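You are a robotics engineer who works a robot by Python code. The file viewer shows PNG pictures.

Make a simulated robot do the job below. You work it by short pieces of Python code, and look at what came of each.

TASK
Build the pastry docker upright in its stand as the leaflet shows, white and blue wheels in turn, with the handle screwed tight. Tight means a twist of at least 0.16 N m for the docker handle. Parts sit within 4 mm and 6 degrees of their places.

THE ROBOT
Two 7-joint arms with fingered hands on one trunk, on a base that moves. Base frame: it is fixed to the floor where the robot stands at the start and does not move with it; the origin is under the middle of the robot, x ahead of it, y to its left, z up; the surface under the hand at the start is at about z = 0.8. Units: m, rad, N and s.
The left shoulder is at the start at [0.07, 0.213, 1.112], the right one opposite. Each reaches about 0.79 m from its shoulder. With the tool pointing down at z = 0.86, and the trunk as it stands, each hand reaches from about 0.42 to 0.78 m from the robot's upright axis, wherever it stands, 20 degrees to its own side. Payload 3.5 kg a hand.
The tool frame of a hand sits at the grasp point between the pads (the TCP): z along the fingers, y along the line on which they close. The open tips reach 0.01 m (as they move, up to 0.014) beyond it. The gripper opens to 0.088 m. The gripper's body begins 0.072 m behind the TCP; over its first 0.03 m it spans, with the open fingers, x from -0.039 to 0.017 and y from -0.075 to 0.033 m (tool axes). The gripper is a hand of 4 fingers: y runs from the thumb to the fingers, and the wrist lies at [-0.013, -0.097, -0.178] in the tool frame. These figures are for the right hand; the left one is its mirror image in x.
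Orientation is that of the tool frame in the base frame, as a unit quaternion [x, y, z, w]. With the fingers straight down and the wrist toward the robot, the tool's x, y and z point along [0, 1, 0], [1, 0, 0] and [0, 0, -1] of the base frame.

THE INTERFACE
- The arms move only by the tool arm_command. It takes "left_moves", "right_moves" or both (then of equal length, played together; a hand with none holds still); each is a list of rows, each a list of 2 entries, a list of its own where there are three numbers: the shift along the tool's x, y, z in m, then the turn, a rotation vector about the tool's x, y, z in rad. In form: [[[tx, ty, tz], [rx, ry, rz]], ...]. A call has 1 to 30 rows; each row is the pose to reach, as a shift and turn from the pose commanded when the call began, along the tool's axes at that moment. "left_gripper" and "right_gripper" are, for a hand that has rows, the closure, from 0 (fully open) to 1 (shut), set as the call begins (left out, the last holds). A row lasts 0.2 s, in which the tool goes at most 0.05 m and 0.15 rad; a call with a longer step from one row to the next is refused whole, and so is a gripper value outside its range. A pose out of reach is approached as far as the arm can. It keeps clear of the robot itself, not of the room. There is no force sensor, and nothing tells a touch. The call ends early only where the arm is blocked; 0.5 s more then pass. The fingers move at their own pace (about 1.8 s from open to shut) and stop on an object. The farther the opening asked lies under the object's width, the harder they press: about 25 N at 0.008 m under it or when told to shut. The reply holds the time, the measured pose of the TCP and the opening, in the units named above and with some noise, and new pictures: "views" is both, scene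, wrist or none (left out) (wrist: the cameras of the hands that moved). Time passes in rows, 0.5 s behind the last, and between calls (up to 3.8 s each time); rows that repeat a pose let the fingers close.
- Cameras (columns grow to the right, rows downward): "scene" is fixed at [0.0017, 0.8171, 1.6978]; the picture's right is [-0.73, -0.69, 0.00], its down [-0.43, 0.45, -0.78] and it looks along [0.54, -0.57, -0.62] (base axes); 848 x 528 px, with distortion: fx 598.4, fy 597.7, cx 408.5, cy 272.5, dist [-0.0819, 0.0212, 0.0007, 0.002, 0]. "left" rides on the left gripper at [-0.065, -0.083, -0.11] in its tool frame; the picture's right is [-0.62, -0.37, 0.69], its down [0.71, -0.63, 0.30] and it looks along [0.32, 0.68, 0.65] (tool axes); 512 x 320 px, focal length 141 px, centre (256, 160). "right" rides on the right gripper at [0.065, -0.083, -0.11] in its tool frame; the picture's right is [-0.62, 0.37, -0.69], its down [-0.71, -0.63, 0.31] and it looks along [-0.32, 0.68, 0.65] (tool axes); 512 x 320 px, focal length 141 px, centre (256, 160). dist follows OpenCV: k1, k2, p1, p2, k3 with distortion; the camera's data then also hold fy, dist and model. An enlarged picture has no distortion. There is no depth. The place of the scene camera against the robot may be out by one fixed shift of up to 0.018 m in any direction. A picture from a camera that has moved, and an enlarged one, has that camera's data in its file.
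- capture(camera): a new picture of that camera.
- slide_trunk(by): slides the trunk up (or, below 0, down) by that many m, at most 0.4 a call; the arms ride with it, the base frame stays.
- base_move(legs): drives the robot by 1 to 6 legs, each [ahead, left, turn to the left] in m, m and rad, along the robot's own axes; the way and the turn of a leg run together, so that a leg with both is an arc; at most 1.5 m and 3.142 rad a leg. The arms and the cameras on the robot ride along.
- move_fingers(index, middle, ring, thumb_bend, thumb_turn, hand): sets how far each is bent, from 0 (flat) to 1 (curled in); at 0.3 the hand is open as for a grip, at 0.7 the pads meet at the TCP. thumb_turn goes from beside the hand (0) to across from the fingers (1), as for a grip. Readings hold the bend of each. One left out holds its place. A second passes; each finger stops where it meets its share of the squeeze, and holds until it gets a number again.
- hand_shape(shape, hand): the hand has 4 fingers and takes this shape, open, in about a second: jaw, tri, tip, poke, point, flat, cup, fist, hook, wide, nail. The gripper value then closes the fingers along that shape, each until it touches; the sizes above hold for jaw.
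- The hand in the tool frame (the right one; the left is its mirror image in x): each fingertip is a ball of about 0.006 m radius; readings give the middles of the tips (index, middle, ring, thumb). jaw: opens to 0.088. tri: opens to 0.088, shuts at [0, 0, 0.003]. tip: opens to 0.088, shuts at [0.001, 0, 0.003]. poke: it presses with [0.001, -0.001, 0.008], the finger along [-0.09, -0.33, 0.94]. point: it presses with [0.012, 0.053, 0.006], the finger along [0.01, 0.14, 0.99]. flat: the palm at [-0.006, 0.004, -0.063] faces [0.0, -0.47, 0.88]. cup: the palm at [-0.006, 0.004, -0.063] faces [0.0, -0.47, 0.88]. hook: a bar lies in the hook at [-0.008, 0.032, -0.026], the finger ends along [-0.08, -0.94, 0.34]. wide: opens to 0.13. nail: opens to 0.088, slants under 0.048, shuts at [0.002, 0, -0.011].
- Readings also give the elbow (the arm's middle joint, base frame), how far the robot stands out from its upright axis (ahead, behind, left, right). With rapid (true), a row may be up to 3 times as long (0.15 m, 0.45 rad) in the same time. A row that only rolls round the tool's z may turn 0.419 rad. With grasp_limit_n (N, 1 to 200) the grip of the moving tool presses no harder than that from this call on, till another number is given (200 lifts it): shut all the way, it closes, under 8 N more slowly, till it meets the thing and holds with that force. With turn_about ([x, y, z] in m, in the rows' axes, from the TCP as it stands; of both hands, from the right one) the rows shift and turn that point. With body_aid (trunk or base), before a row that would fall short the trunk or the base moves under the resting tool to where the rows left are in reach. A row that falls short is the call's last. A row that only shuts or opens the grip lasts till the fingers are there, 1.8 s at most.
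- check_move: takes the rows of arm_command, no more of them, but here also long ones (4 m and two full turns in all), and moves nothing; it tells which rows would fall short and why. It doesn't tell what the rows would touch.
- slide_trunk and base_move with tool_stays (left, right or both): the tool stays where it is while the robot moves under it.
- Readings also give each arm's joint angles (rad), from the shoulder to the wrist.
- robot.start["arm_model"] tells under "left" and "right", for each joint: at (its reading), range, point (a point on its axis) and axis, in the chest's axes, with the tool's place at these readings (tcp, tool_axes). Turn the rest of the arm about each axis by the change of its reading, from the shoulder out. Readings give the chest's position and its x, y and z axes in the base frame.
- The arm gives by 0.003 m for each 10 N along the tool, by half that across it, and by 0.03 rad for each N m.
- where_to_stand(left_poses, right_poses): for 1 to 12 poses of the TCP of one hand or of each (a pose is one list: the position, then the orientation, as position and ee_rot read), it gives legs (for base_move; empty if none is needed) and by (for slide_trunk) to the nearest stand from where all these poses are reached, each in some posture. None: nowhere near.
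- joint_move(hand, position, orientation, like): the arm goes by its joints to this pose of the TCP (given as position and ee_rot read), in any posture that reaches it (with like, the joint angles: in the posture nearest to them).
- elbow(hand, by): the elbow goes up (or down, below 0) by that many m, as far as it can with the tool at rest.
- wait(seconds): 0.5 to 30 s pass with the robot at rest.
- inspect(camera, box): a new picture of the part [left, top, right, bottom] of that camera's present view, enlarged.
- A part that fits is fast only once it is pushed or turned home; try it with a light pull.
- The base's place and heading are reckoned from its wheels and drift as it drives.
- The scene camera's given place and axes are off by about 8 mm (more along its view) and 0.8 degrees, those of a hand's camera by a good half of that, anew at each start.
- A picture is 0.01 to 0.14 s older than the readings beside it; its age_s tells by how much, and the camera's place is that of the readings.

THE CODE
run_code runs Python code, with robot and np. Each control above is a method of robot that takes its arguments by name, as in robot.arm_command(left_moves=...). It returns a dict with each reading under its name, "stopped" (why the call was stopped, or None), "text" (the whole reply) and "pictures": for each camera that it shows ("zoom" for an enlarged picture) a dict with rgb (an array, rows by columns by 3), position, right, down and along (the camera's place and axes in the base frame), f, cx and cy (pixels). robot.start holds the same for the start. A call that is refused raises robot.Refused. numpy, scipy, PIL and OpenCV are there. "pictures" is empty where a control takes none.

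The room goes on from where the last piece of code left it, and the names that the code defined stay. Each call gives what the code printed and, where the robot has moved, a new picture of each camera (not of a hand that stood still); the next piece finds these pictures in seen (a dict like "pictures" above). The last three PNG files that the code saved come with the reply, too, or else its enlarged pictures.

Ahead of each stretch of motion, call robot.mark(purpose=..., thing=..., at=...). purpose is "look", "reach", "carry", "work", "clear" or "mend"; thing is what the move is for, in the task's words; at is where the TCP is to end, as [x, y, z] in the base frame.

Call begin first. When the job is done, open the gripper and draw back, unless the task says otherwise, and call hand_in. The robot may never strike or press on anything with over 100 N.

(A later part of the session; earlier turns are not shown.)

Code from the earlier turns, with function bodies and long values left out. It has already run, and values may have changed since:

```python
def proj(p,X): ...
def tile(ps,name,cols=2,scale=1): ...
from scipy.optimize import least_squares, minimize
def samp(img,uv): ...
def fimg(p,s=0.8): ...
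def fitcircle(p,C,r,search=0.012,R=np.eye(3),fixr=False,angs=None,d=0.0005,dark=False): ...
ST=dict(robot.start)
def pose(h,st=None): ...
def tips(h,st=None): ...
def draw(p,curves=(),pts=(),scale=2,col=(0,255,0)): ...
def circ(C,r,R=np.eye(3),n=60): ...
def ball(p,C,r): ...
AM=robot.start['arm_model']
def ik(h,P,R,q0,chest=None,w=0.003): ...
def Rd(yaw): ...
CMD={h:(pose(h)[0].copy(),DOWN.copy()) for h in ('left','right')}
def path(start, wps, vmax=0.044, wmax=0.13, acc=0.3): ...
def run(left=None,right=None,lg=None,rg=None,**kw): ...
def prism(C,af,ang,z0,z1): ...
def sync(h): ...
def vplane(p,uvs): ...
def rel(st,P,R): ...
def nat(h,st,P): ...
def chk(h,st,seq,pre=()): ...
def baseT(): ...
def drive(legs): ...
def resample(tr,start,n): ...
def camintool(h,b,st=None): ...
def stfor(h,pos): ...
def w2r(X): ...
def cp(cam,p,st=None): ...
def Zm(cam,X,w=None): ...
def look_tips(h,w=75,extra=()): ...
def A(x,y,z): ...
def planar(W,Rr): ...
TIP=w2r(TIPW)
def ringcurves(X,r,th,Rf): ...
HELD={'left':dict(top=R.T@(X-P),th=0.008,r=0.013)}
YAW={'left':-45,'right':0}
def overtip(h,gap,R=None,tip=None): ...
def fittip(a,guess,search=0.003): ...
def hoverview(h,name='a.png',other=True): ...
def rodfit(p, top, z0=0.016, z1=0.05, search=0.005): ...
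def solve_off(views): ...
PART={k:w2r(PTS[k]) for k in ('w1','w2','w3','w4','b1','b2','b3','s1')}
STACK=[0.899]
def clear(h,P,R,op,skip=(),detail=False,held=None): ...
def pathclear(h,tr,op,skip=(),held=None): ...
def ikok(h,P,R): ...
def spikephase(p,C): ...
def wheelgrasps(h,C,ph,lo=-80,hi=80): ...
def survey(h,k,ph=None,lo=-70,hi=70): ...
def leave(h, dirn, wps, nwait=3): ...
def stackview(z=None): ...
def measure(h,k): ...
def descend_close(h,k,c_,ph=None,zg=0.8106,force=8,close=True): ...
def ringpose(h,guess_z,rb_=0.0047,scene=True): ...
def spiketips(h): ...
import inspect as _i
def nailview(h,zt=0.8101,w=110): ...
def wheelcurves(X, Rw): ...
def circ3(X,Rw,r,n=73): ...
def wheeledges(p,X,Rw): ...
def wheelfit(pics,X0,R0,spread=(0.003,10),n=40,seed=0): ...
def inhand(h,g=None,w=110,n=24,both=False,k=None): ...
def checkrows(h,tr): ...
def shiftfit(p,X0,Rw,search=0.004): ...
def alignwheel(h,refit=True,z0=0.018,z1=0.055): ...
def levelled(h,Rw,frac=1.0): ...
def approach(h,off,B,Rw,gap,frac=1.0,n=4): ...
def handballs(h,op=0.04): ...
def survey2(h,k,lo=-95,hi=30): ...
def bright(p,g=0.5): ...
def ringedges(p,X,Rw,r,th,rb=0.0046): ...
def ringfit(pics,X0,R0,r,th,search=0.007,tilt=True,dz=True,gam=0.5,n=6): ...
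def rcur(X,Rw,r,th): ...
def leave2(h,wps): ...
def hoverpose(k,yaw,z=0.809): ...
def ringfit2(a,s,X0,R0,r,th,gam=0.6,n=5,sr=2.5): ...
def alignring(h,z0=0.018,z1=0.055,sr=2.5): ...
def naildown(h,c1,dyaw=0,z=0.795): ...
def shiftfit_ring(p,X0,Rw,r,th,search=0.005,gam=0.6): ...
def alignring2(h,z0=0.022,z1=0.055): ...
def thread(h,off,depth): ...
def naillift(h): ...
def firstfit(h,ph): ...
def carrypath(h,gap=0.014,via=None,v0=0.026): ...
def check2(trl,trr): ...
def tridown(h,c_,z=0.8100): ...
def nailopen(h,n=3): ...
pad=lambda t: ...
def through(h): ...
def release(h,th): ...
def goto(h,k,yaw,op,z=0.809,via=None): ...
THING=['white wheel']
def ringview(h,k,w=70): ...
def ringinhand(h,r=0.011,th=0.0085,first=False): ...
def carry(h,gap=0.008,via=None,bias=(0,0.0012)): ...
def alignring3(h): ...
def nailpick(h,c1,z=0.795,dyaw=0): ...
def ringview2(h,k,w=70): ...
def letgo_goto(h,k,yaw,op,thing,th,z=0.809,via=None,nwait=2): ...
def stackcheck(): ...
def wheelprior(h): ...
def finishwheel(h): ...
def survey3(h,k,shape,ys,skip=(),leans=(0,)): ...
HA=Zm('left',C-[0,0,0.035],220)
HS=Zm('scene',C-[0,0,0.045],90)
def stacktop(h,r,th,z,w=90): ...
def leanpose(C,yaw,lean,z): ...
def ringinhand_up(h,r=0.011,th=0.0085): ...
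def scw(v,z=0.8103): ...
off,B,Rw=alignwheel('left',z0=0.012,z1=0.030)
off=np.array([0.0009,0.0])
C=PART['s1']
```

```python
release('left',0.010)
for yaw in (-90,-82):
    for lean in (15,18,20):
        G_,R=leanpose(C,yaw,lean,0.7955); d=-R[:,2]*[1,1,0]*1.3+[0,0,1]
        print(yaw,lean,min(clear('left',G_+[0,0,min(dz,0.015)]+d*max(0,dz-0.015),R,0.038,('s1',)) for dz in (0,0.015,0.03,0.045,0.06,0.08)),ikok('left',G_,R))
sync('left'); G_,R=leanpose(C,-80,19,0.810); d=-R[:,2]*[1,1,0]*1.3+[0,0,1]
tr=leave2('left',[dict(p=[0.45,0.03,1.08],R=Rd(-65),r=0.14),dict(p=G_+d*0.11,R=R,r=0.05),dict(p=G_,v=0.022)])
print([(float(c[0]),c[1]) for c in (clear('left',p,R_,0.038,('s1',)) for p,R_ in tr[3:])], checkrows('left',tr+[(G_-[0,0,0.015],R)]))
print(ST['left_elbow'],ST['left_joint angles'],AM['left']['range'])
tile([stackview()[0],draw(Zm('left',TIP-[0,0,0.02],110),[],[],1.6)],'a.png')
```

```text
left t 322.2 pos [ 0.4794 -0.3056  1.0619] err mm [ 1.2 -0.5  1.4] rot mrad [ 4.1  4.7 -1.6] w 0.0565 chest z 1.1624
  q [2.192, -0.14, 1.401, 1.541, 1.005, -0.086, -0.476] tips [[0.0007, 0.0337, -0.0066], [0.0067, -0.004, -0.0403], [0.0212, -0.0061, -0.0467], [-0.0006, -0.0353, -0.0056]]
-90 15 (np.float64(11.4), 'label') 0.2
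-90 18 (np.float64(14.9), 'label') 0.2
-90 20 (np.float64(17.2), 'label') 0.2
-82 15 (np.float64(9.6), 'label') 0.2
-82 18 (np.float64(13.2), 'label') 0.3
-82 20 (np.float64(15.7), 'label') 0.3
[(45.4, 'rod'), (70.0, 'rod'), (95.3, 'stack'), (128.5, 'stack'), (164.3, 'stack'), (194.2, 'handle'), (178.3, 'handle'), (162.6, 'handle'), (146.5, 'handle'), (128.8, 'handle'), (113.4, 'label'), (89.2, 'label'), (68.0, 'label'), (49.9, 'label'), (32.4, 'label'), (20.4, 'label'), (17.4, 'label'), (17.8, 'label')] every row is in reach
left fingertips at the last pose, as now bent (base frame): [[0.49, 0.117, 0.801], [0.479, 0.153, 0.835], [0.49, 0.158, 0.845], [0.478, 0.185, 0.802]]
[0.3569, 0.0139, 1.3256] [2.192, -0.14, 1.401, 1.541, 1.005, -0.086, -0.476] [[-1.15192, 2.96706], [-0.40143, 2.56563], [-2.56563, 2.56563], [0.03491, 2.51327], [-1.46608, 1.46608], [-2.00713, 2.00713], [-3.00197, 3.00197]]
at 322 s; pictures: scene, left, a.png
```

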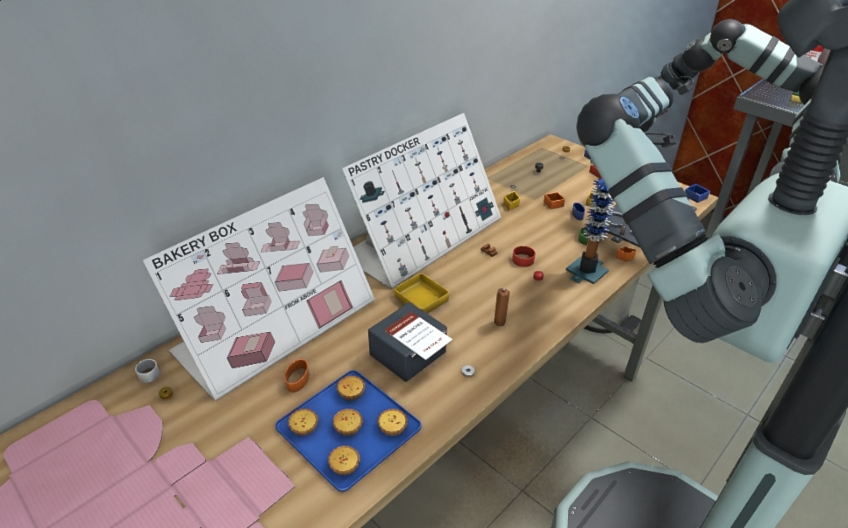

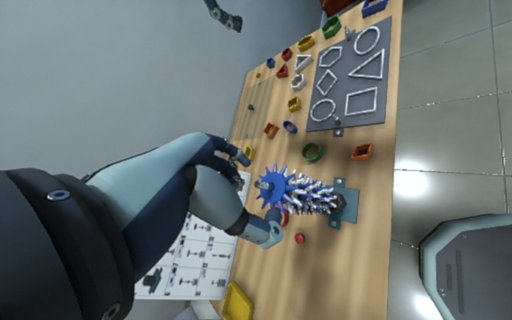

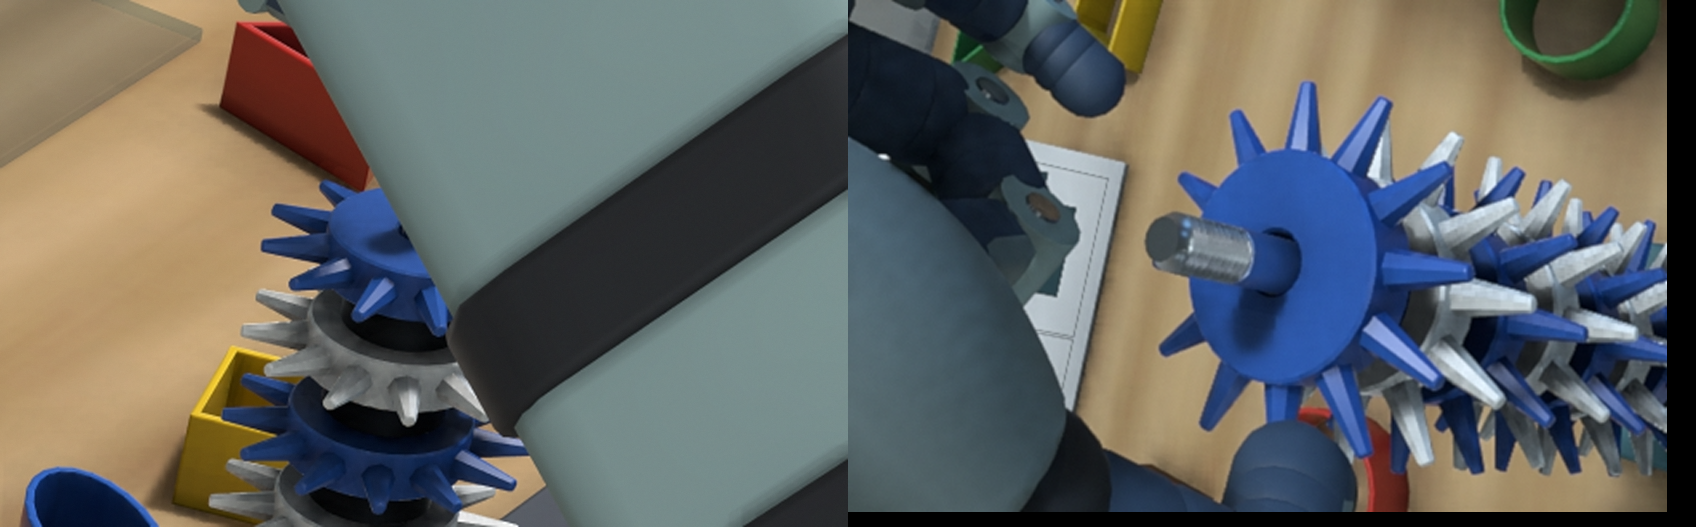

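```python
THING[0]='steel washer'
robot.mark(purpose='reach',thing='steel washer',at=tr[-1][0].tolist())
run(left=tr,lg=0.57)
X0,X,Xs,ims=ringview2('left','s1',80); s3=Zm('scene',pose('left')[0]+[0,0,0.05],130); tile(ims+[s3,stackview()[0]],'a.png')
```

```text
left t 327.5 pos [0.4866 0.1513 0.8098] err mm [ 1.4  0.8 -1.1] rot mrad [ 3.2  3.2 -1.4] w 0.0379 chest z 1.1561
  q [1.747, 1.302, 0.857, 1.934, 0.389, -0.145, -2.491] tips [[-0.0013, 0.0249, -0.0112], [0.0061, -0.0029, -0.0388], [0.0212, -0.0061, -0.0467], [-0.0008, -0.0255, -0.0113]]
[(-5, np.float64(5.45)), (-4, np.float64(5.68)), (-3, np.float64(5.86)), (-2, np.float64(6.19)), (-1, np.float64(6.36)), (0, np.float64(6.23)), (1, np.float64(5.81)), (2, np.float64(5.33)), (3, np.float64(5.08)), (4, np.float64(4.87)), (5, np.float64(4.71))]
plane [-5.5 -1.2 10.6] size [-4.9 -0.2 11.9] scene [-5.2  0.7 10.7] [4.88, 4.88]
at 328 s; pictures: scene, left, a.png
```

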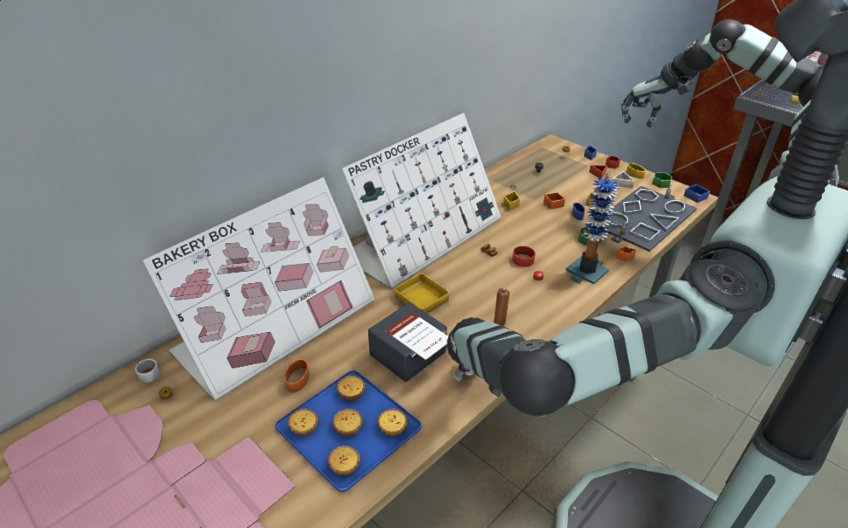

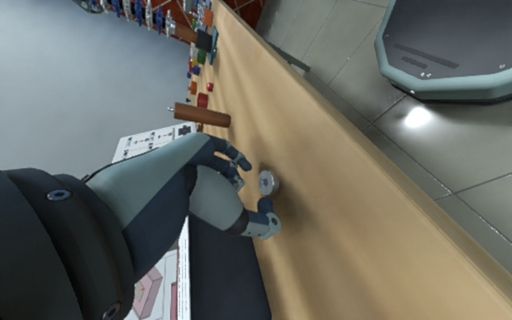

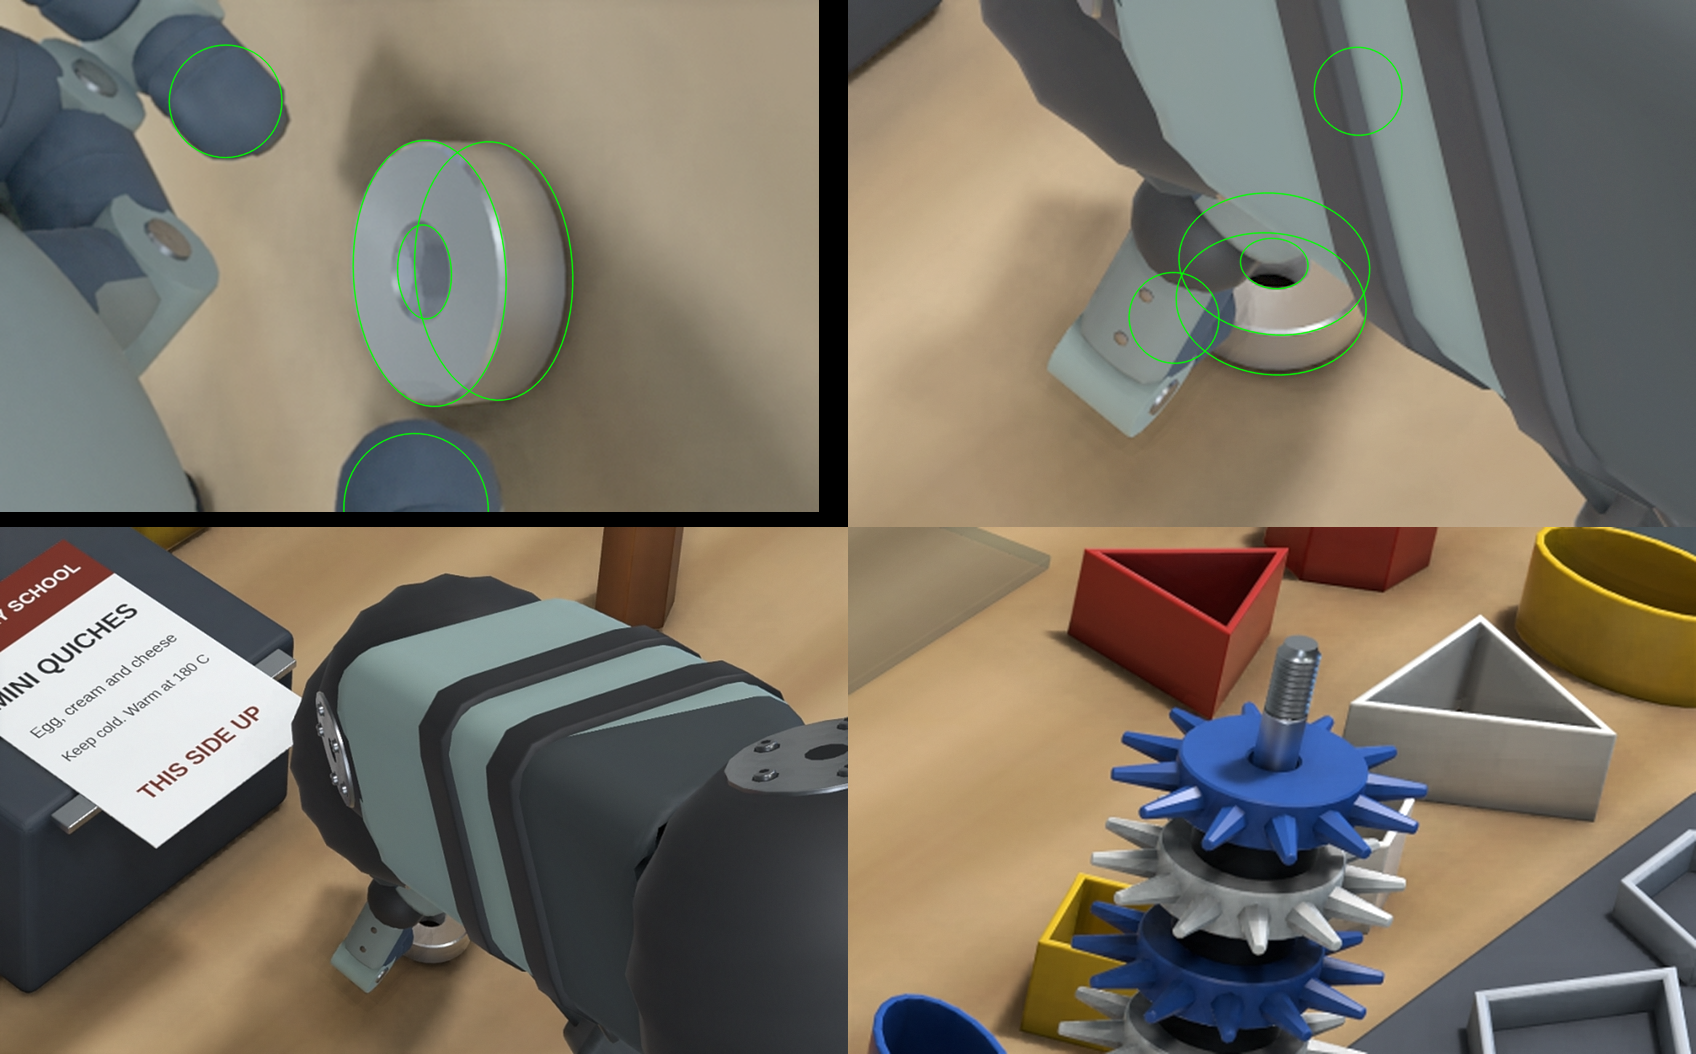

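```python
run(left=naildown('left',X,z=0.7962))
run(left=[CMD['left']]*5,lg=1.0,grasp_limit_n=5); print('tips z',tips('left')[[0,3],2])
c=CMD['left']; robot.mark(purpose='carry',thing='steel washer',at=(c[0]+[-0.012,0,0.04]).tolist())
run(left=[(c[0]+[-0.4*max(0,z-0.009),0,z],c[1]) for z in (0.003,0.009,0.017,0.025,0.033,0.040)])
tile(ringinhand_up('left',0.013,0.008),'a.png')
```

```text
left t 328.7 pos [0.4878 0.1513 0.7961] err mm [ 3.4  0.7 -0.1] rot mrad [ 3.2  3.2 -1.4] w 0.0375 chest z 1.1562
  q [1.707, 1.279, 0.841, 1.909, 0.335, -0.143, -2.503] tips [[-0.001, 0.0238, -0.0114], [0.0061, -0.0029, -0.0388], [0.0212, -0.0061, -0.0467], [-0.0008, -0.0255, -0.0113]]
left t 330.8 pos [0.4876 0.1514 0.7963] err mm [3.2 0.8 0.1] rot mrad [ 3.2  3.2 -1.4] w 0.0207 chest z 1.1561
  q [1.709, 1.281, 0.841, 1.911, 0.337, -0.143, -2.503] tips [[-0.0017, 0.0163, -0.0111], [0.0072, -0.0035, -0.0464], [0.0209, -0.0064, -0.053], [-0.0011, -0.0166, -0.0117]]
tips z [0.8062 0.8071]
left t 332.4 pos [0.4715 0.151  0.8342] err mm [-0.5  0.4 -2. ] rot mrad [ 3.2  3.2 -1.4] w 0.0197 chest z 1.1561
  q [1.843, 1.384, 0.86, 2.028, 0.492, -0.133, -2.478] tips [[-0.0017, 0.0157, -0.0106], [0.0076, -0.0015, -0.0445], [0.0211, -0.0053, -0.0518], [-0.0021, -0.0186, -0.0116]]
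top in tool [ 1.1  2.5 -7.1] axis in tool [ 0.301  0.014 -0.954] in base [-0.02  -0.022  1.   ] [5.21, 5.02, 4.91]
at 332 s; pictures: scene, left, a.png
```

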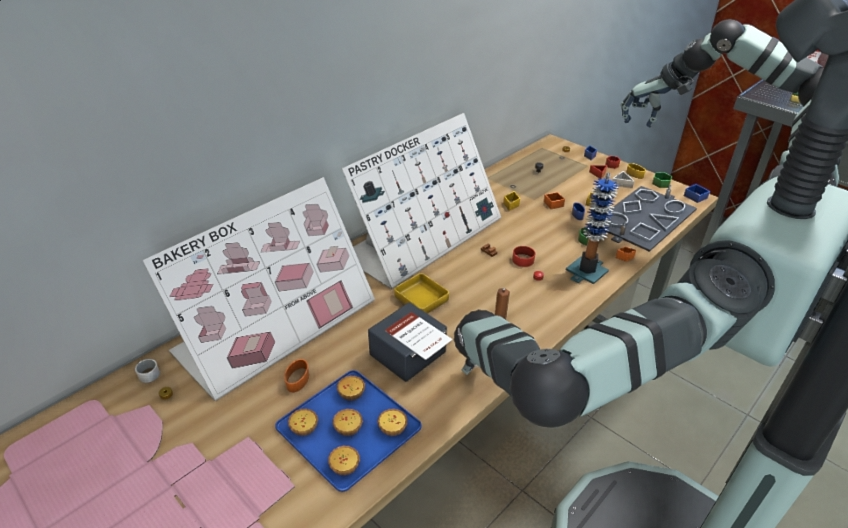

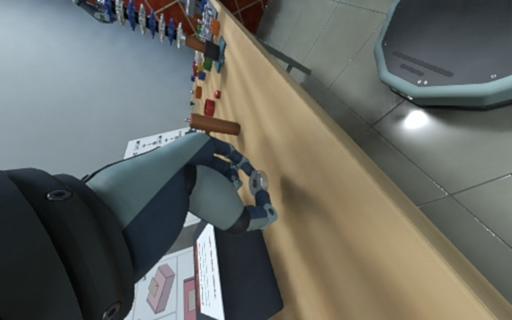

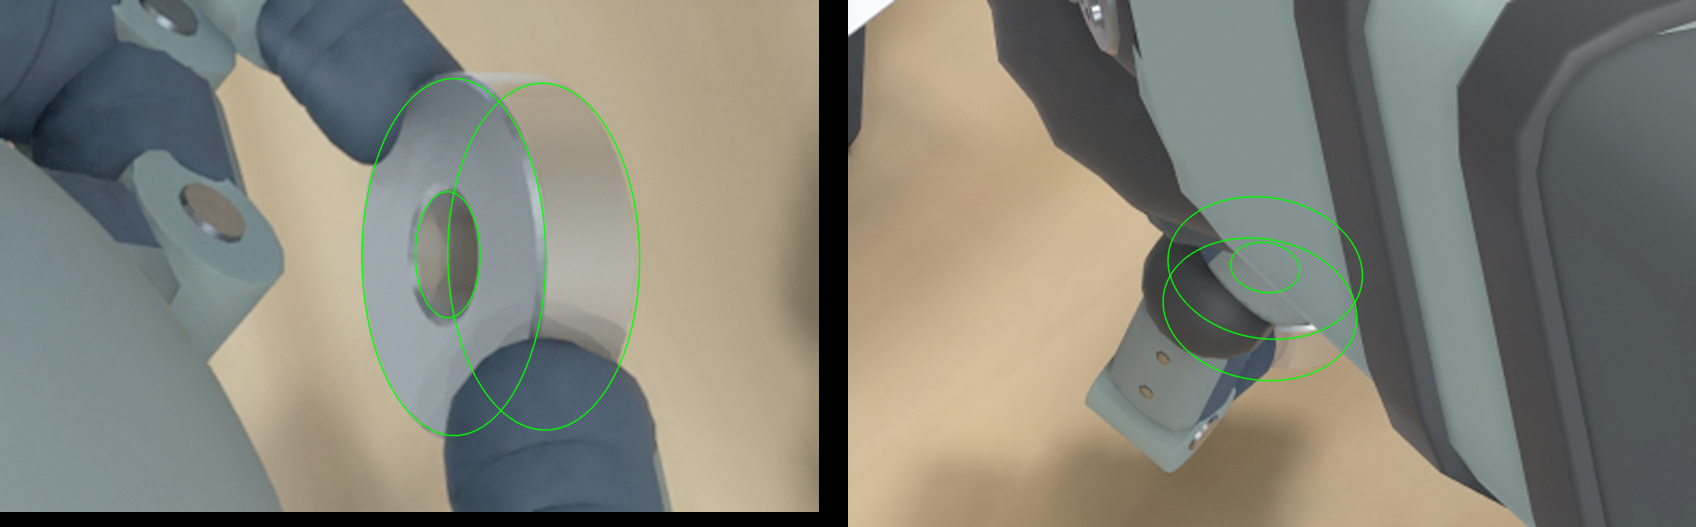

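```python
P,R=pose('left'); H=HELD['left']; X=P+R@H['top']; Rw=R@H['Rw']; a=Zm('left',X,60); v=X-a['position']; v/=np.linalg.norm(v)
for r_ in (0.012,0.0125,0.013):
  for th_ in (0.007,0.0075,0.008):
    out=[]
    for d in (0,-0.002,-0.004,-0.006,-0.008,-0.010):
        Xn,Rn,sc_=ringfit([a],X+v*d,Rw,r_,th_,0.0,dz=False,n=1); out.append((sc_[0],np.round(R.T@(Xn-P)*1e3,1).tolist(),np.round(R.T@Rn[:,2],2).tolist()))
    print(r_,th_,max(out))
```

```text
0.012 0.007 (5.11, [-3.2, -3.0, -14.0], [0.28, 0.04, -0.96])
0.012 0.0075 (5.25, [-3.2, -3.0, -13.9], [0.28, 0.04, -0.96])
0.012 0.008 (5.24, [-2.9, -2.8, -13.9], [0.31, 0.03, -0.95])
0.0125 0.007 (5.42, [-3.1, -3.2, -13.9], [0.3, 0.04, -0.95])
0.0125 0.0075 (5.37, [-2.2, -2.0, -12.5], [0.3, 0.04, -0.95])
0.0125 0.008 (5.09, [-2.2, -2.0, -12.5], [0.3, 0.03, -0.95])
0.013 0.007 (5.43, [-1.6, -1.0, -11.2], [0.32, 0.04, -0.95])
0.013 0.0075 (5.41, [-0.6, 0.1, -9.8], [0.32, 0.03, -0.95])
0.013 0.008 (5.22, [1.1, 2.5, -7.1], [0.3, 0.02, -0.95])
at 332 s; pictures: 1078_zoom.png
```

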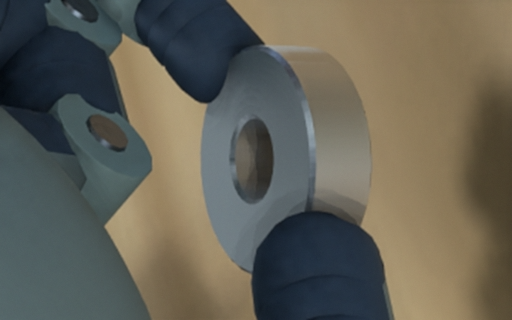

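```python
Xn,Rn,sc_=ringfit([a],X-0.006*v,Rw,0.013,0.007,0.0,dz=False,n=1)
HELD['left']=dict(top=R.T@(Xn-P),Rw=R.T@Rn,th=0.007,r=0.013); print(HELD['left']['top'])
del PART['s1']; YAW['left']=-42
carry('left',gap=0.010,via=[0.45,0.135,0.96],bias=(-0.0012,0.0015))
def washerfit(h):
    P,R=pose(h); H=HELD[h]; g=P+R@H['top']; a=Zm(h,g,60); X,Rw,sc_=ringfit([a],g,R@H['Rw'],H['r'],H['th'],0.0016,dz=False,n=3)
    H['top']=R.T@(X-P); H['Rw']=R.T@Rw; print('top in tool',np.round(H['top']*1e3,1),np.round(H['Rw'][:,2],3),sc_)
washerfit('left'); off,B,Rw=alignring2('left',z0=0.006,z1=0.022)
```

```text
[-0.0016 -0.001  -0.0112]
21 ((np.float64(20.7), 'rod'), 17) every row is in reach
left t 338.0 pos [ 0.4822 -0.3025  1.079 ] err mm [1.6 0.5 1.2] rot mrad [ 0.2  1.3 -2.8] w 0.0197 chest z 1.1556
  q [2.292, -0.281, 1.452, 1.499, 1.22, 0.035, -0.539] tips [[-0.0017, 0.0157, -0.0106], [0.0076, -0.0015, -0.0445], [0.0211, -0.0053, -0.0518], [-0.0021, -0.0186, -0.0116]]
top in tool [ -1.1  -0.9 -11.1] [ 0.335  0.025 -0.942] [6.49, 6.49, 6.49]
hand shift [0.1 0. ] 6.28 scene shift [-0.6  1.8] 5.88
rod hand 3.15 (0.008, 40) scene 0.05 (0.0077, 40)
sideways mm [-1.2  2.1] dirs [[-0.1, 0.99], [0.92, 0.39]]
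bore bottom - shaft mm [ 2.68 -0.93] gap by readings 11.2 by scene 13.2 axis [0.006 0.021 1.   ]
at 338 s; pictures: scene, left, a.png
```

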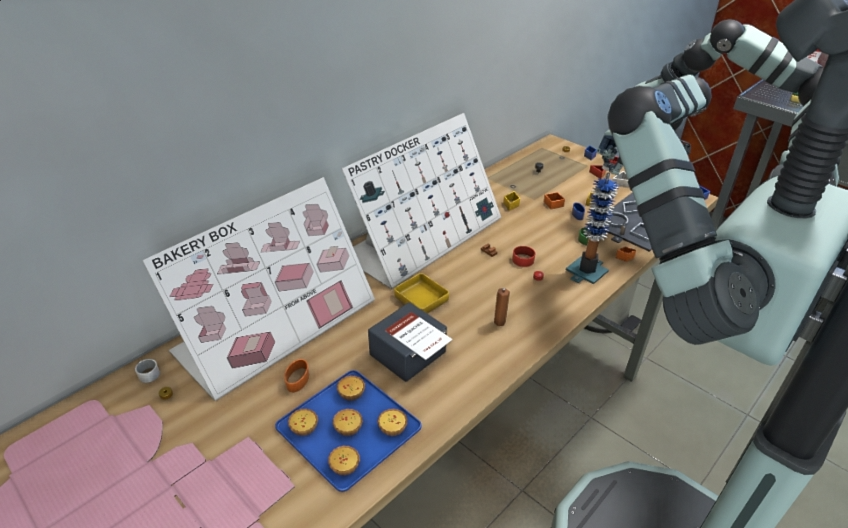

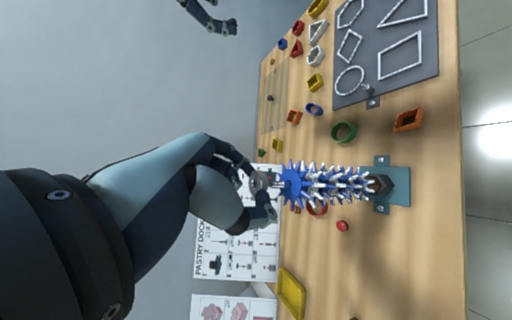

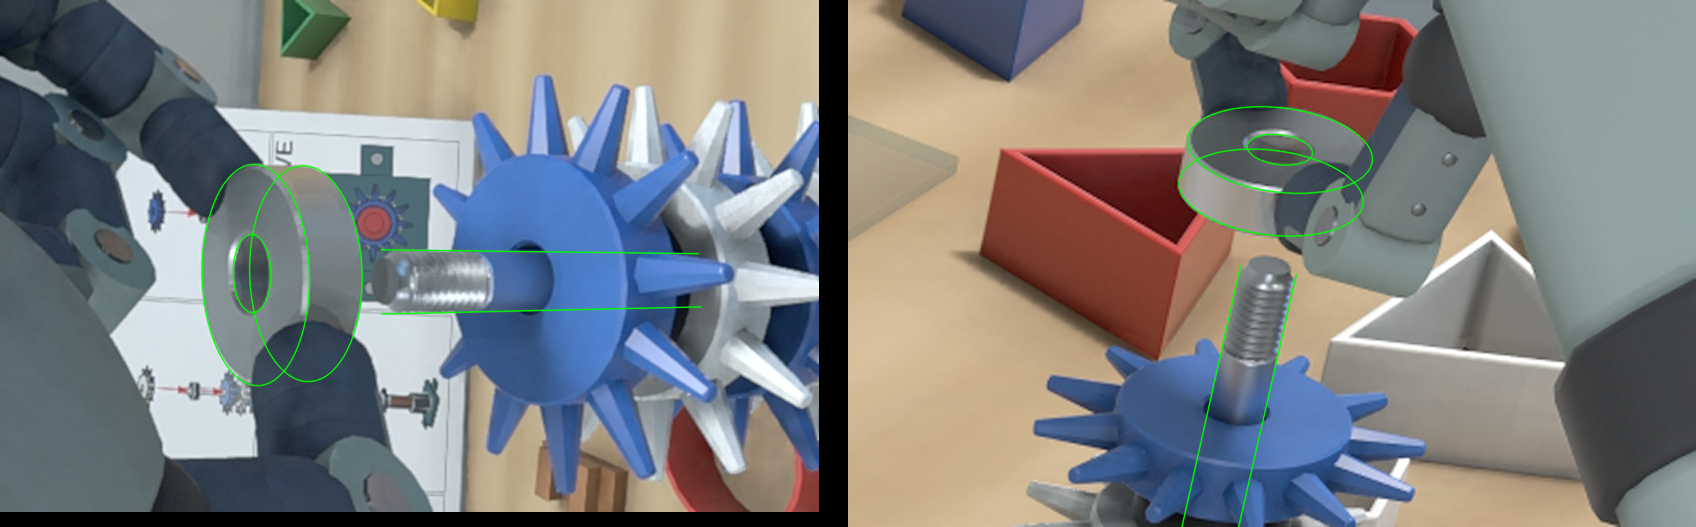

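```python
run(left=approach('left',off*0.9,B,Rw,0.0015,frac=0.7))
off,B,Rw=alignring2('left',z0=0.008,z1=0.022)
if np.linalg.norm(off)<0.0015:
    run(left=thread('left',off*0.9,0.0135)); through('left')
```

```text
left t 338.7 pos [ 0.4798 -0.3014  1.0699] err mm [1.6 0.7 1.8] rot mrad [-0.6  0.7 -5.3] w 0.0197 chest z 1.1556
  q [2.285, -0.291, 1.442, 1.52, 1.223, 0.051, -0.52] tips [[-0.0017, 0.0157, -0.0106], [0.0076, -0.0015, -0.0445], [0.0211, -0.0053, -0.0518], [-0.0021, -0.0186, -0.0116]]
hand shift [0.2 0. ] 6.41 scene shift [-0.8  1.8] 6.08
rod hand 2.4 (0.0079, 40) scene -0.0 (0.0079, 40)
sideways mm [0.78 0.53] dirs [[-0.09, 1.0], [0.92, 0.39]]
bore bottom - shaft mm [0.23 0.81] gap by readings 2.1 by scene 4.1 axis [0.001 0.007 1.   ]
left t 340.4 pos [ 0.4792 -0.304   1.0556] err mm [ 1.2 -1.2  1. ] rot mrad [-0.9  0.5 -3.5] w 0.0197 chest z 1.1556
  q [2.264, -0.305, 1.421, 1.534, 1.21, 0.079, -0.497] tips [[-0.0017, 0.0157, -0.0106], [0.0076, -0.0015, -0.0445], [0.0211, -0.0053, -0.0518], [-0.0021, -0.0186, -0.0116]]
at 340 s; pictures: scene, left, a.png
```

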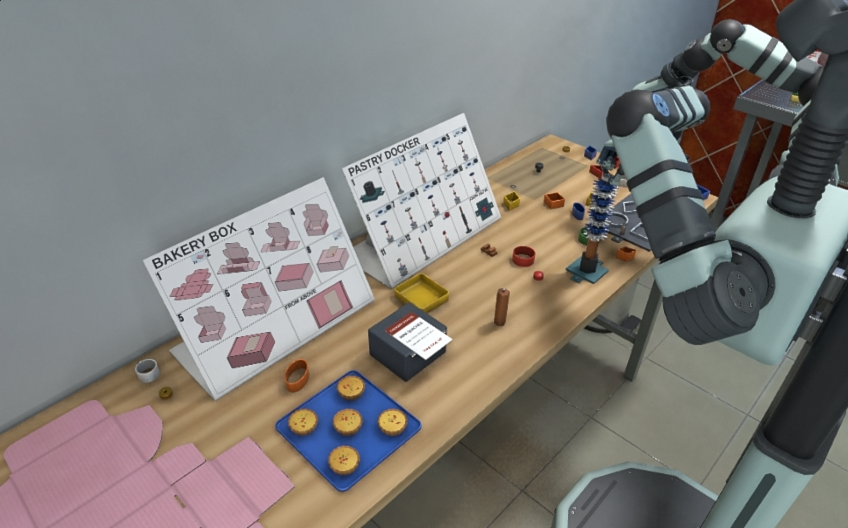

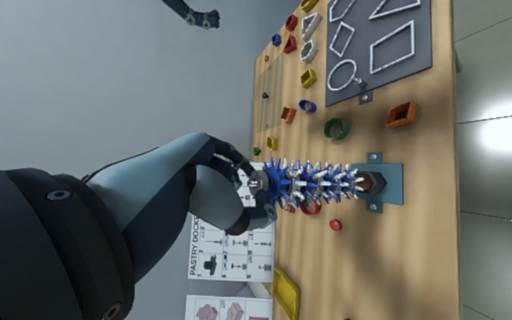

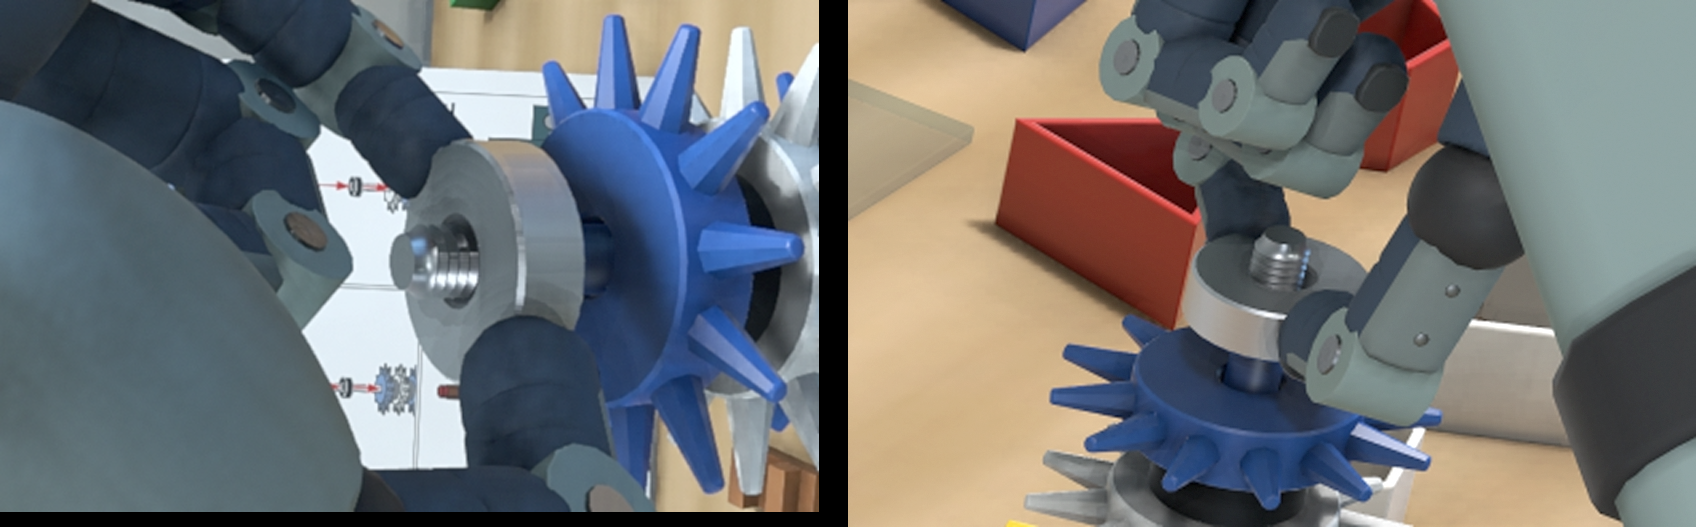

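```python
def hexedges(p,C,ang,z0,z1,af=0.024,Rw=np.eye(3)):
    o=p['position']; t=np.radians(ang+60*np.arange(6)); e=np.stack([np.cos(t),np.sin(t),0*t],-1)@Rw.T; rc=af/np.sqrt(3); I=[];O=[];d=0.0004
    zs=np.linspace(z0,z1,14)[:,None]*Rw[:,2]; v=o-C; v=v-(v@Rw[:,2])*Rw[:,2]; D=np.linalg.norm(v); v/=D; w=np.cross(Rw[:,2],v)
    for k in range(6):
        nrm=[(e[k]+e[(k+j)%6])/np.sqrt(3) for j in (1,-1)]
        if max(n@(v*D-rc*e[k]) for n in nrm)>0: I.append(C+rc*e[k]+zs-d*w); O.append(C+rc*e[k]+zs+d*w)
    return np.vstack(I),np.vstack(O)
def hexfit(pics,C,z0,z1,sr=0.003):
    ims=[fimg(bright(p,0.6),1.0) for p in pics]
    def sc(v):
        s=0
        for k,(p,img) in enumerate(zip(pics,ims)):
            u=C-p['position']; w=np.array([-u[1],u[0],0]); w/=np.linalg.norm(w)
            I,O=hexedges(p,C+w*v[1+k]*1e-3,v[0]*3,z0,z1); s+=np.sqrt(np.linalg.norm(samp(img,proj(p,I))-samp(img,proj(p,O)),axis=-1)).mean()
        return -s
    best=[]
    for ang in np.arange(0,20,0.5):
        v=np.zeros(1+len(pics)); v[0]=ang
        for k in range(len(pics)):
            c_=[]
            for x in np.arange(-sr*1e3,sr*1e3+.01,0.3): u=v.copy(); u[1+k]=x; c_.append((sc(u),x))
            v[1+k]=min(c_)[1]
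        best.append((sc(v),tuple(v)))
    v=np.array(min(best)[1]); s=minimize(sc,v,method='Nelder-Mead',options=dict(initial_simplex=np.vstack([v,v+0.2*np.eye(len(v))])))
    return (s.x[0]*3)%60,s.x[1:],-s.fun
C=PART['handle']; ang,sh,sc_=hexfit([HA,HS],np.array([C[0],C[1],0.8003]),0.01,0.085); print(ang,sh,sc_)
cur=prism(C,0.024,ang,0.8003,0.8903)+[circ([C[0],C[1],0.8985],0.003)]
tile([draw(HA,cur,[],1.6),draw(HS,cur,[],1)],'a.png')
b0,Q0=baseT()
def sweep(h,P,dz,y0,step,q0,lim=400):
    ch=[0.003,0,ST['chest position'][2]+dz]; q=np.array(q0); y=y0
    while abs(y-y0)<lim:
        qn,e1,e2=ik(h,Q0.T@(P-b0),Q0.T@Rd(y),q,ch)
        if e1+0.2*e2>0.0015 or (y!=y0 and np.abs(qn-q).max()>0.6): break
        q=qn; y+=step
    return y-step,np.round(q,2)
for dz in (-0.05,0,0.05,0.10):
    print(dz,sweep('right',np.array([TIP[0],TIP[1],1.135]),dz,40,-10,[2.65,0.97,0.92,2.18,0.87,-0.3,-0.94]),sweep('right',np.array([TIP[0],TIP[1],1.135]),dz,40,10,[2.65,0.97,0.92,2.18,0.87,-0.3,-0.94]))
```

```text
50.851495832030636 [-0.1613 -0.1574] 15.053003472672884
-0.05 (-90, array([ 2.83, -0.29,  0.44,  1.55,  1.45, -1.12,  0.69])) (240, array([ 2.69, -0.24, -0.09,  1.34, -1.23, -1.9 , -2.96]))
0 (-110, array([ 2.67, -0.37,  0.32,  1.5 ,  1.45, -1.28,  0.96])) (230, array([ 2.63, -0.35, -0.23,  1.43, -1.15, -1.7 , -2.98]))
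0.05 (-130, array([ 2.5 , -0.38,  0.25,  1.44,  1.45, -1.42,  1.24])) (220, array([ 2.55, -0.38, -0.25,  1.5 , -0.99, -1.58, -2.98]))
0.1 (-210, array([ 2.22,  0.3 ,  0.77,  1.35,  1.45, -1.36,  2.76])) (210, array([ 2.47, -0.35, -0.21,  1.54, -0.78, -1.49, -2.98]))
at 340 s; pictures: a.png
```

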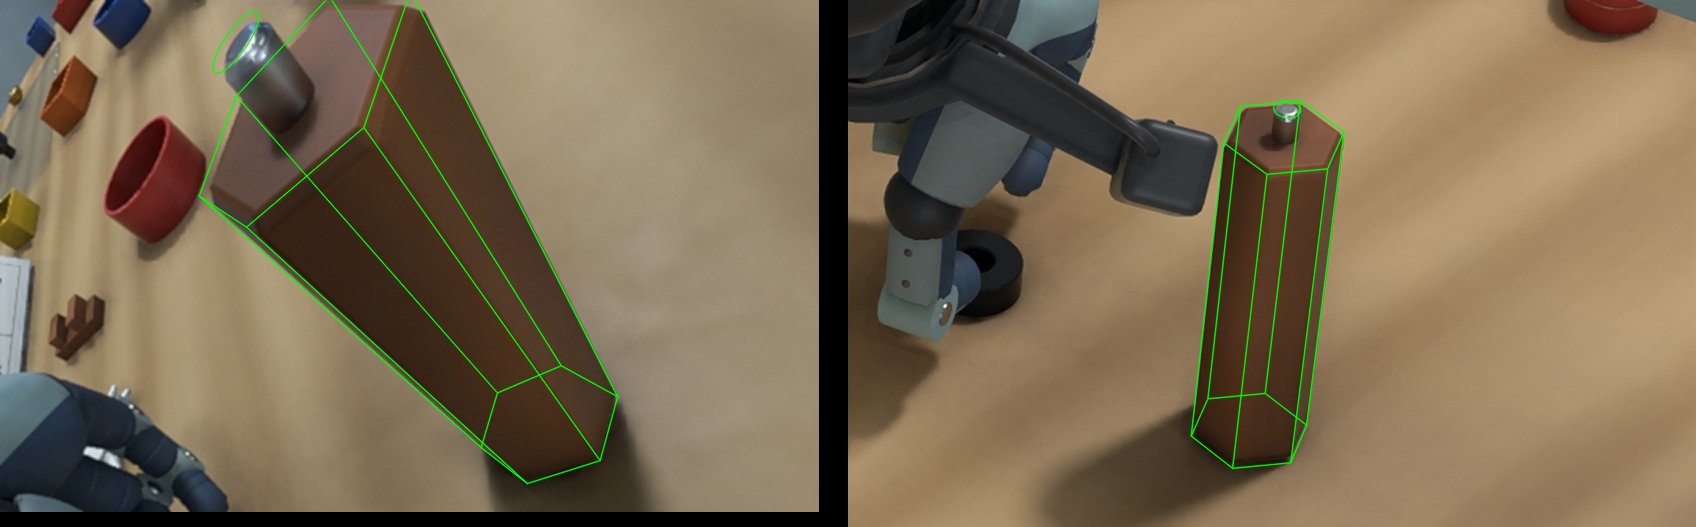

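```python
HANG=20.9; STACK[0]=1.056; sync('left'); sync('right')
LP=np.array([0.44,0.22,0.97])
trl=[CMD['left']]*2+leave2('left',[dict(p=[0.45,0.02,1.09],R=Rd(-45),r=0.15),dict(p=LP,R=Rd(-40))])
C=PART['handle']; GH=np.array([C[0],C[1],0.918])
trr=[CMD['right']]*9+path(CMD['right'],[dict(p=[0.58,-0.31,1.14],r=0.12),dict(p=[0.545,-0.06,1.08],R=Rd(HANG),r=0.10),dict(p=GH+[0,0,0.05],r=0.03),dict(p=GH,v=0.02)])
print(len(trl),len(trr),pathclear('left',trl[5:],0.04),pathclear('right',trr,0.044))
print(check2(trl,trr))
n=max(len(trl),len(trr)); pad=lambda t:list(t)+[t[-1]]*(n-len(t)); print([round(float(np.linalg.norm(a[0]-b[0])),2) for a,b in zip(pad(trl),pad(trr))])
```

```text
19 28 ((np.float64(44.5), 'rod'), 0) ((np.float64(16.4), 'handle'), 27)
every row is in reach
left fingertips at the last pose, as now bent (base frame): [[0.452, 0.209, 0.98], [0.444, 0.228, 1.015], [0.451, 0.24, 1.022], [0.426, 0.231, 0.983]]
right fingertips at the last pose, as now bent (base frame): [[0.542, 0.005, 0.916], [0.549, -0.01, 0.916], [0.524, -0.033, 0.966], [0.496, -0.021, 0.916]]
[0.25, 0.25, 0.25, 0.25, 0.27, 0.31, 0.35, 0.4, 0.44, 0.48, 0.5, 0.51, 0.52, 0.52, 0.52, 0.52, 0.51, 0.49, 0.46, 0.42, 0.37, 0.33, 0.29, 0.27, 0.25, 0.25, 0.25, 0.25]
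at 340 s; pictures: scene
```

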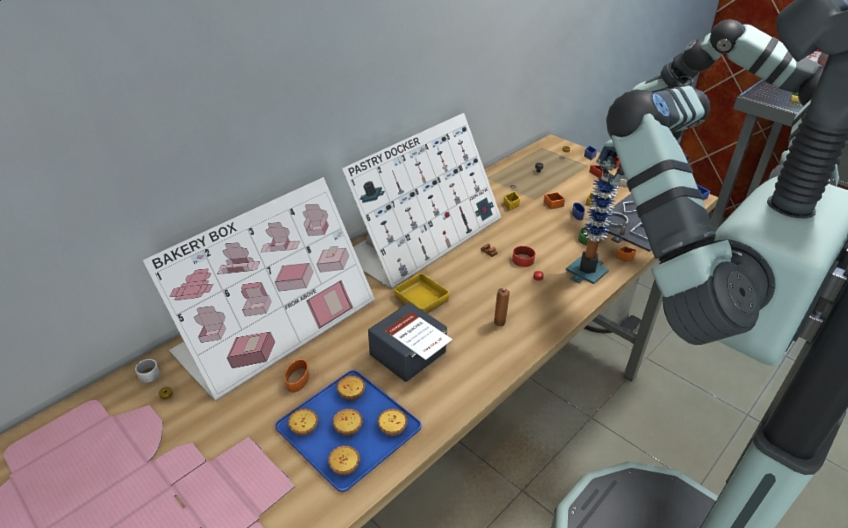

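```python
robot.mark(purpose='reach',thing='handle',at=GH.tolist())
run(left=trl,right=trr,lg=0.52,rg=0.52,grasp_limit_n=200); del HELD['left']
def hexview(h,C,zb,ang0):
    P,R=pose(h); a=Zm(h,[C[0],C[1],zb+0.08],130); s=Zm('scene',[C[0],C[1],zb+0.07],100)
    ang,sh,sc_=hexfit([a,s],np.array([C[0],C[1],zb]),0.03,0.08); print('hex',round(ang,1),'shifts',np.round(sh,1),round(sc_,1))
    pin,r_,sc2=fitcircle(a,np.array([C[0],C[1],zb+0.0982]),0.002,0.005,fixr=True); print('pin in tool',np.round(R.T@(pin-P)*1e3,1))
    cur=prism(C,0.024,ang,zb,zb+0.09)+[circ([C[0],C[1],zb+0.0982],0.002)]
    return a,s,[draw(a,cur+[ball(a,t,0.006) for t in tips(h)[[0,1,3]]],[],1.6),draw(s,cur+[ball(s,t,0.006) for t in tips(h)[[0,1,3]]],[],1)]
a,s,ims=hexview('right',C,0.8003,ang); tile(ims+[stackview()[0]],'a.png')
```

```text
left t 348.2 pos [0.4399 0.2197 0.9688] err mm [-0.1 -0.3 -1.2] rot mrad [ 1.8  0.8 -1.7] w 0.0416 chest z 1.1564
  q [2.199, 1.662, 1.21, 2.133, 1.182, -0.206, -1.695] tips [[-0.0009, 0.027, -0.0103], [0.0073, -0.0032, -0.0387], [0.0212, -0.0057, -0.0465], [0.0, -0.028, -0.0106]]
right t 348.2 pos [ 0.5219 -0.0125  0.9175] err mm [-0.7 -0.7 -0.5] rot mrad [-3.3  2.3  2.3] w 0.0412 chest z 1.1564
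  q [2.039, -0.175, 1.059, 1.663, 0.878, 0.237, -0.093] tips [[0.0083, 0.0266, 0.0035], [-0.0076, 0.0272, 0.0026], [-0.0213, -0.0046, -0.0467], [0.0001, -0.0269, 0.0028]]
hex 49.0 shifts [1.2 3.1] 7.6
pin in tool [ 2.9 -1.1 19. ]
at 348 s; pictures: scene, right, left, a.png
```

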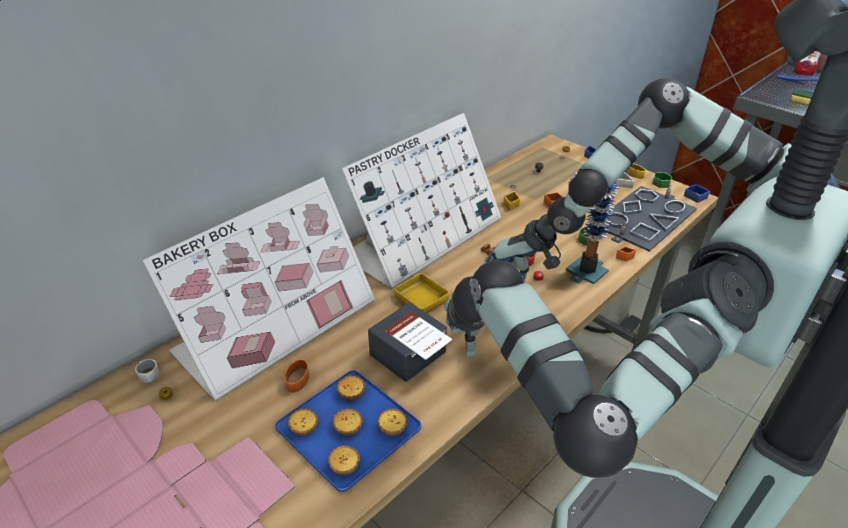

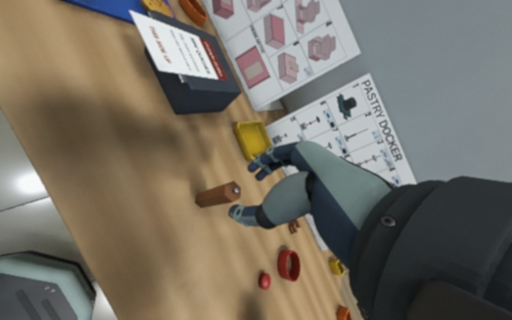

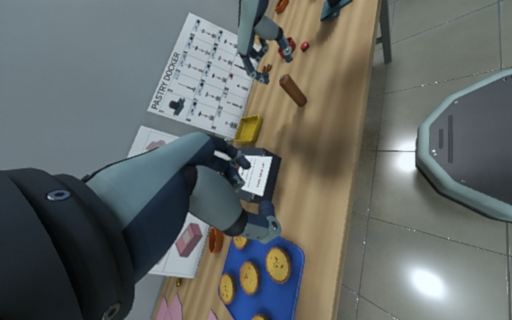

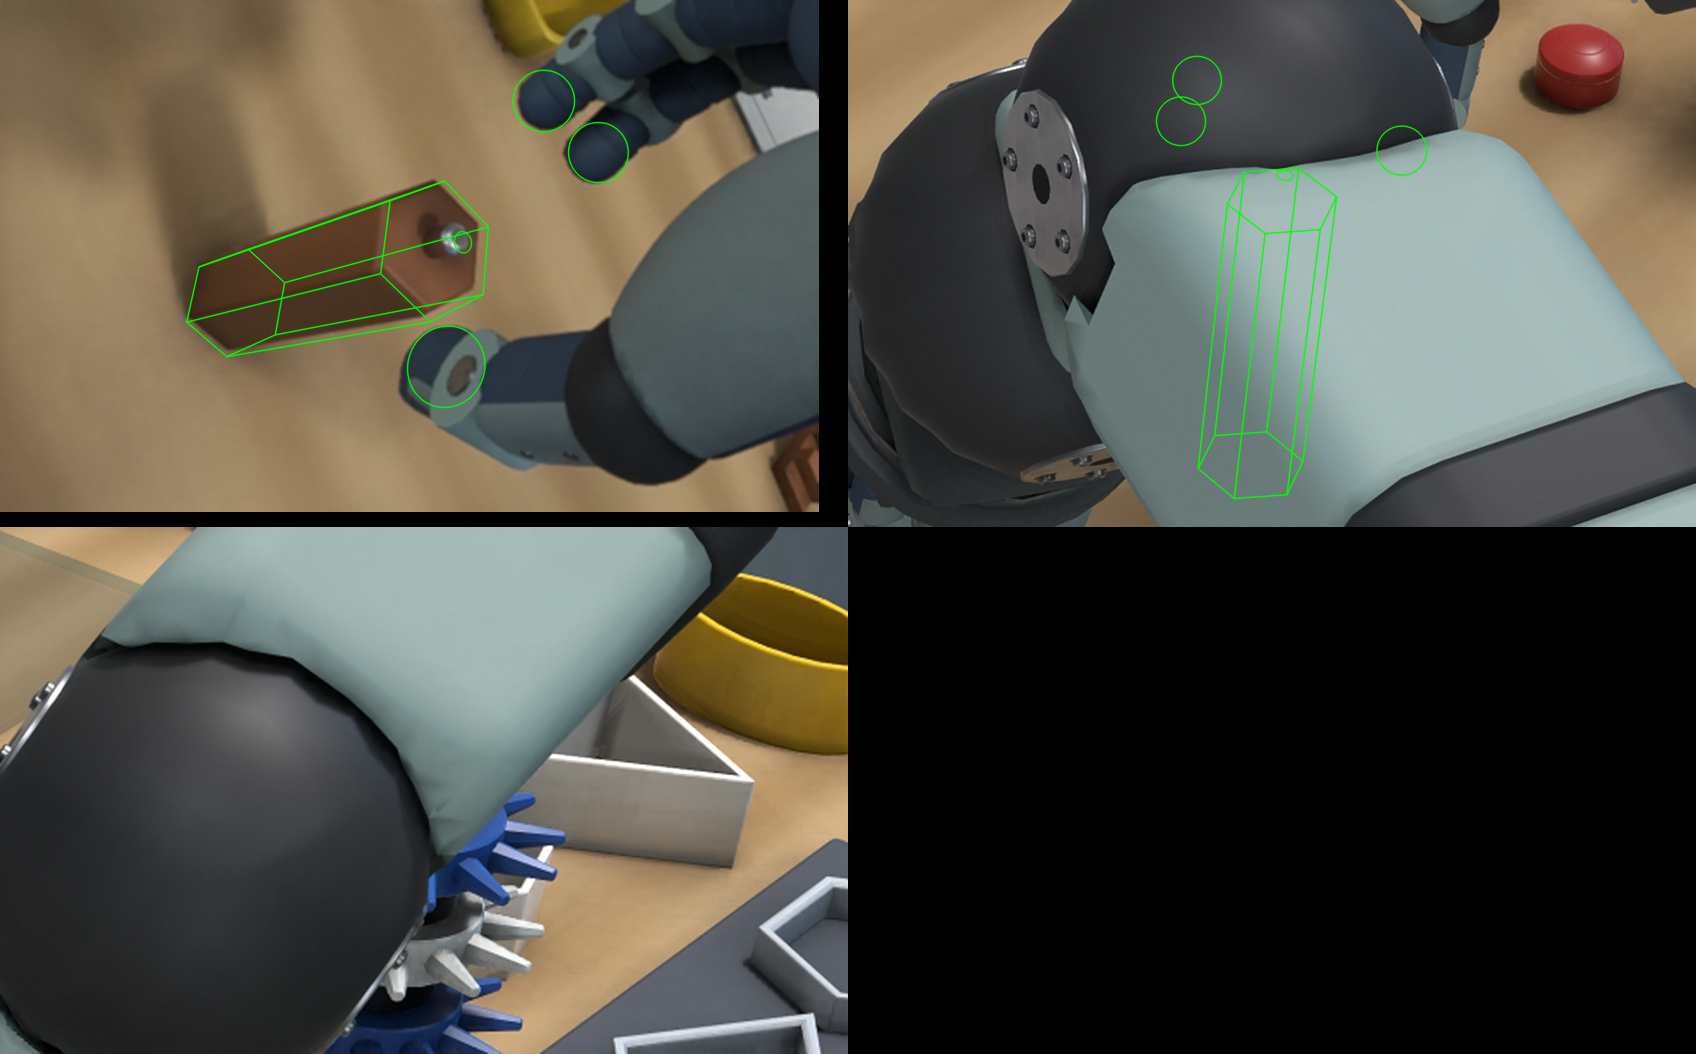

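```python
print(pose('right'),pose('left'))
print(PART,TIP,STACK,HANG)
```

```text
(array([ 0.5219, -0.0125,  0.9175]), array([[-0.3589,  0.9334, -0.0023],
       [ 0.9334,  0.3589, -0.0033],
       [-0.0023, -0.0033, -1.    ]])) (array([0.4399, 0.2197, 0.9688]), array([[ 0.6441,  0.7649, -0.0008],
       [ 0.7649, -0.6441,  0.0018],
       [ 0.0008, -0.0018, -1.    ]]))
{'cap': array([ 0.5466, -0.2044,  0.815 ]), 'handle': array([ 0.5226, -0.0118,  0.8984])} [ 0.4774 -0.3073  1.0709] [1.056] 20.9
at 348 s; pictures: none, as the robot has not moved
```

```python
Hc=PART['handle']
a=Zm('right',[Hc[0],Hc[1],0.885],130); s=Zm('scene',[Hc[0],Hc[1],0.86],130); s2,im2=stackview()
cur=prism(Hc,0.024,50,0.8003,0.8903)
tile([draw(a,cur,list(tips('right')),1.3),draw(s,cur,[],1),im2],'a.png')
```

```text
at 348 s; pictures: a.png
```

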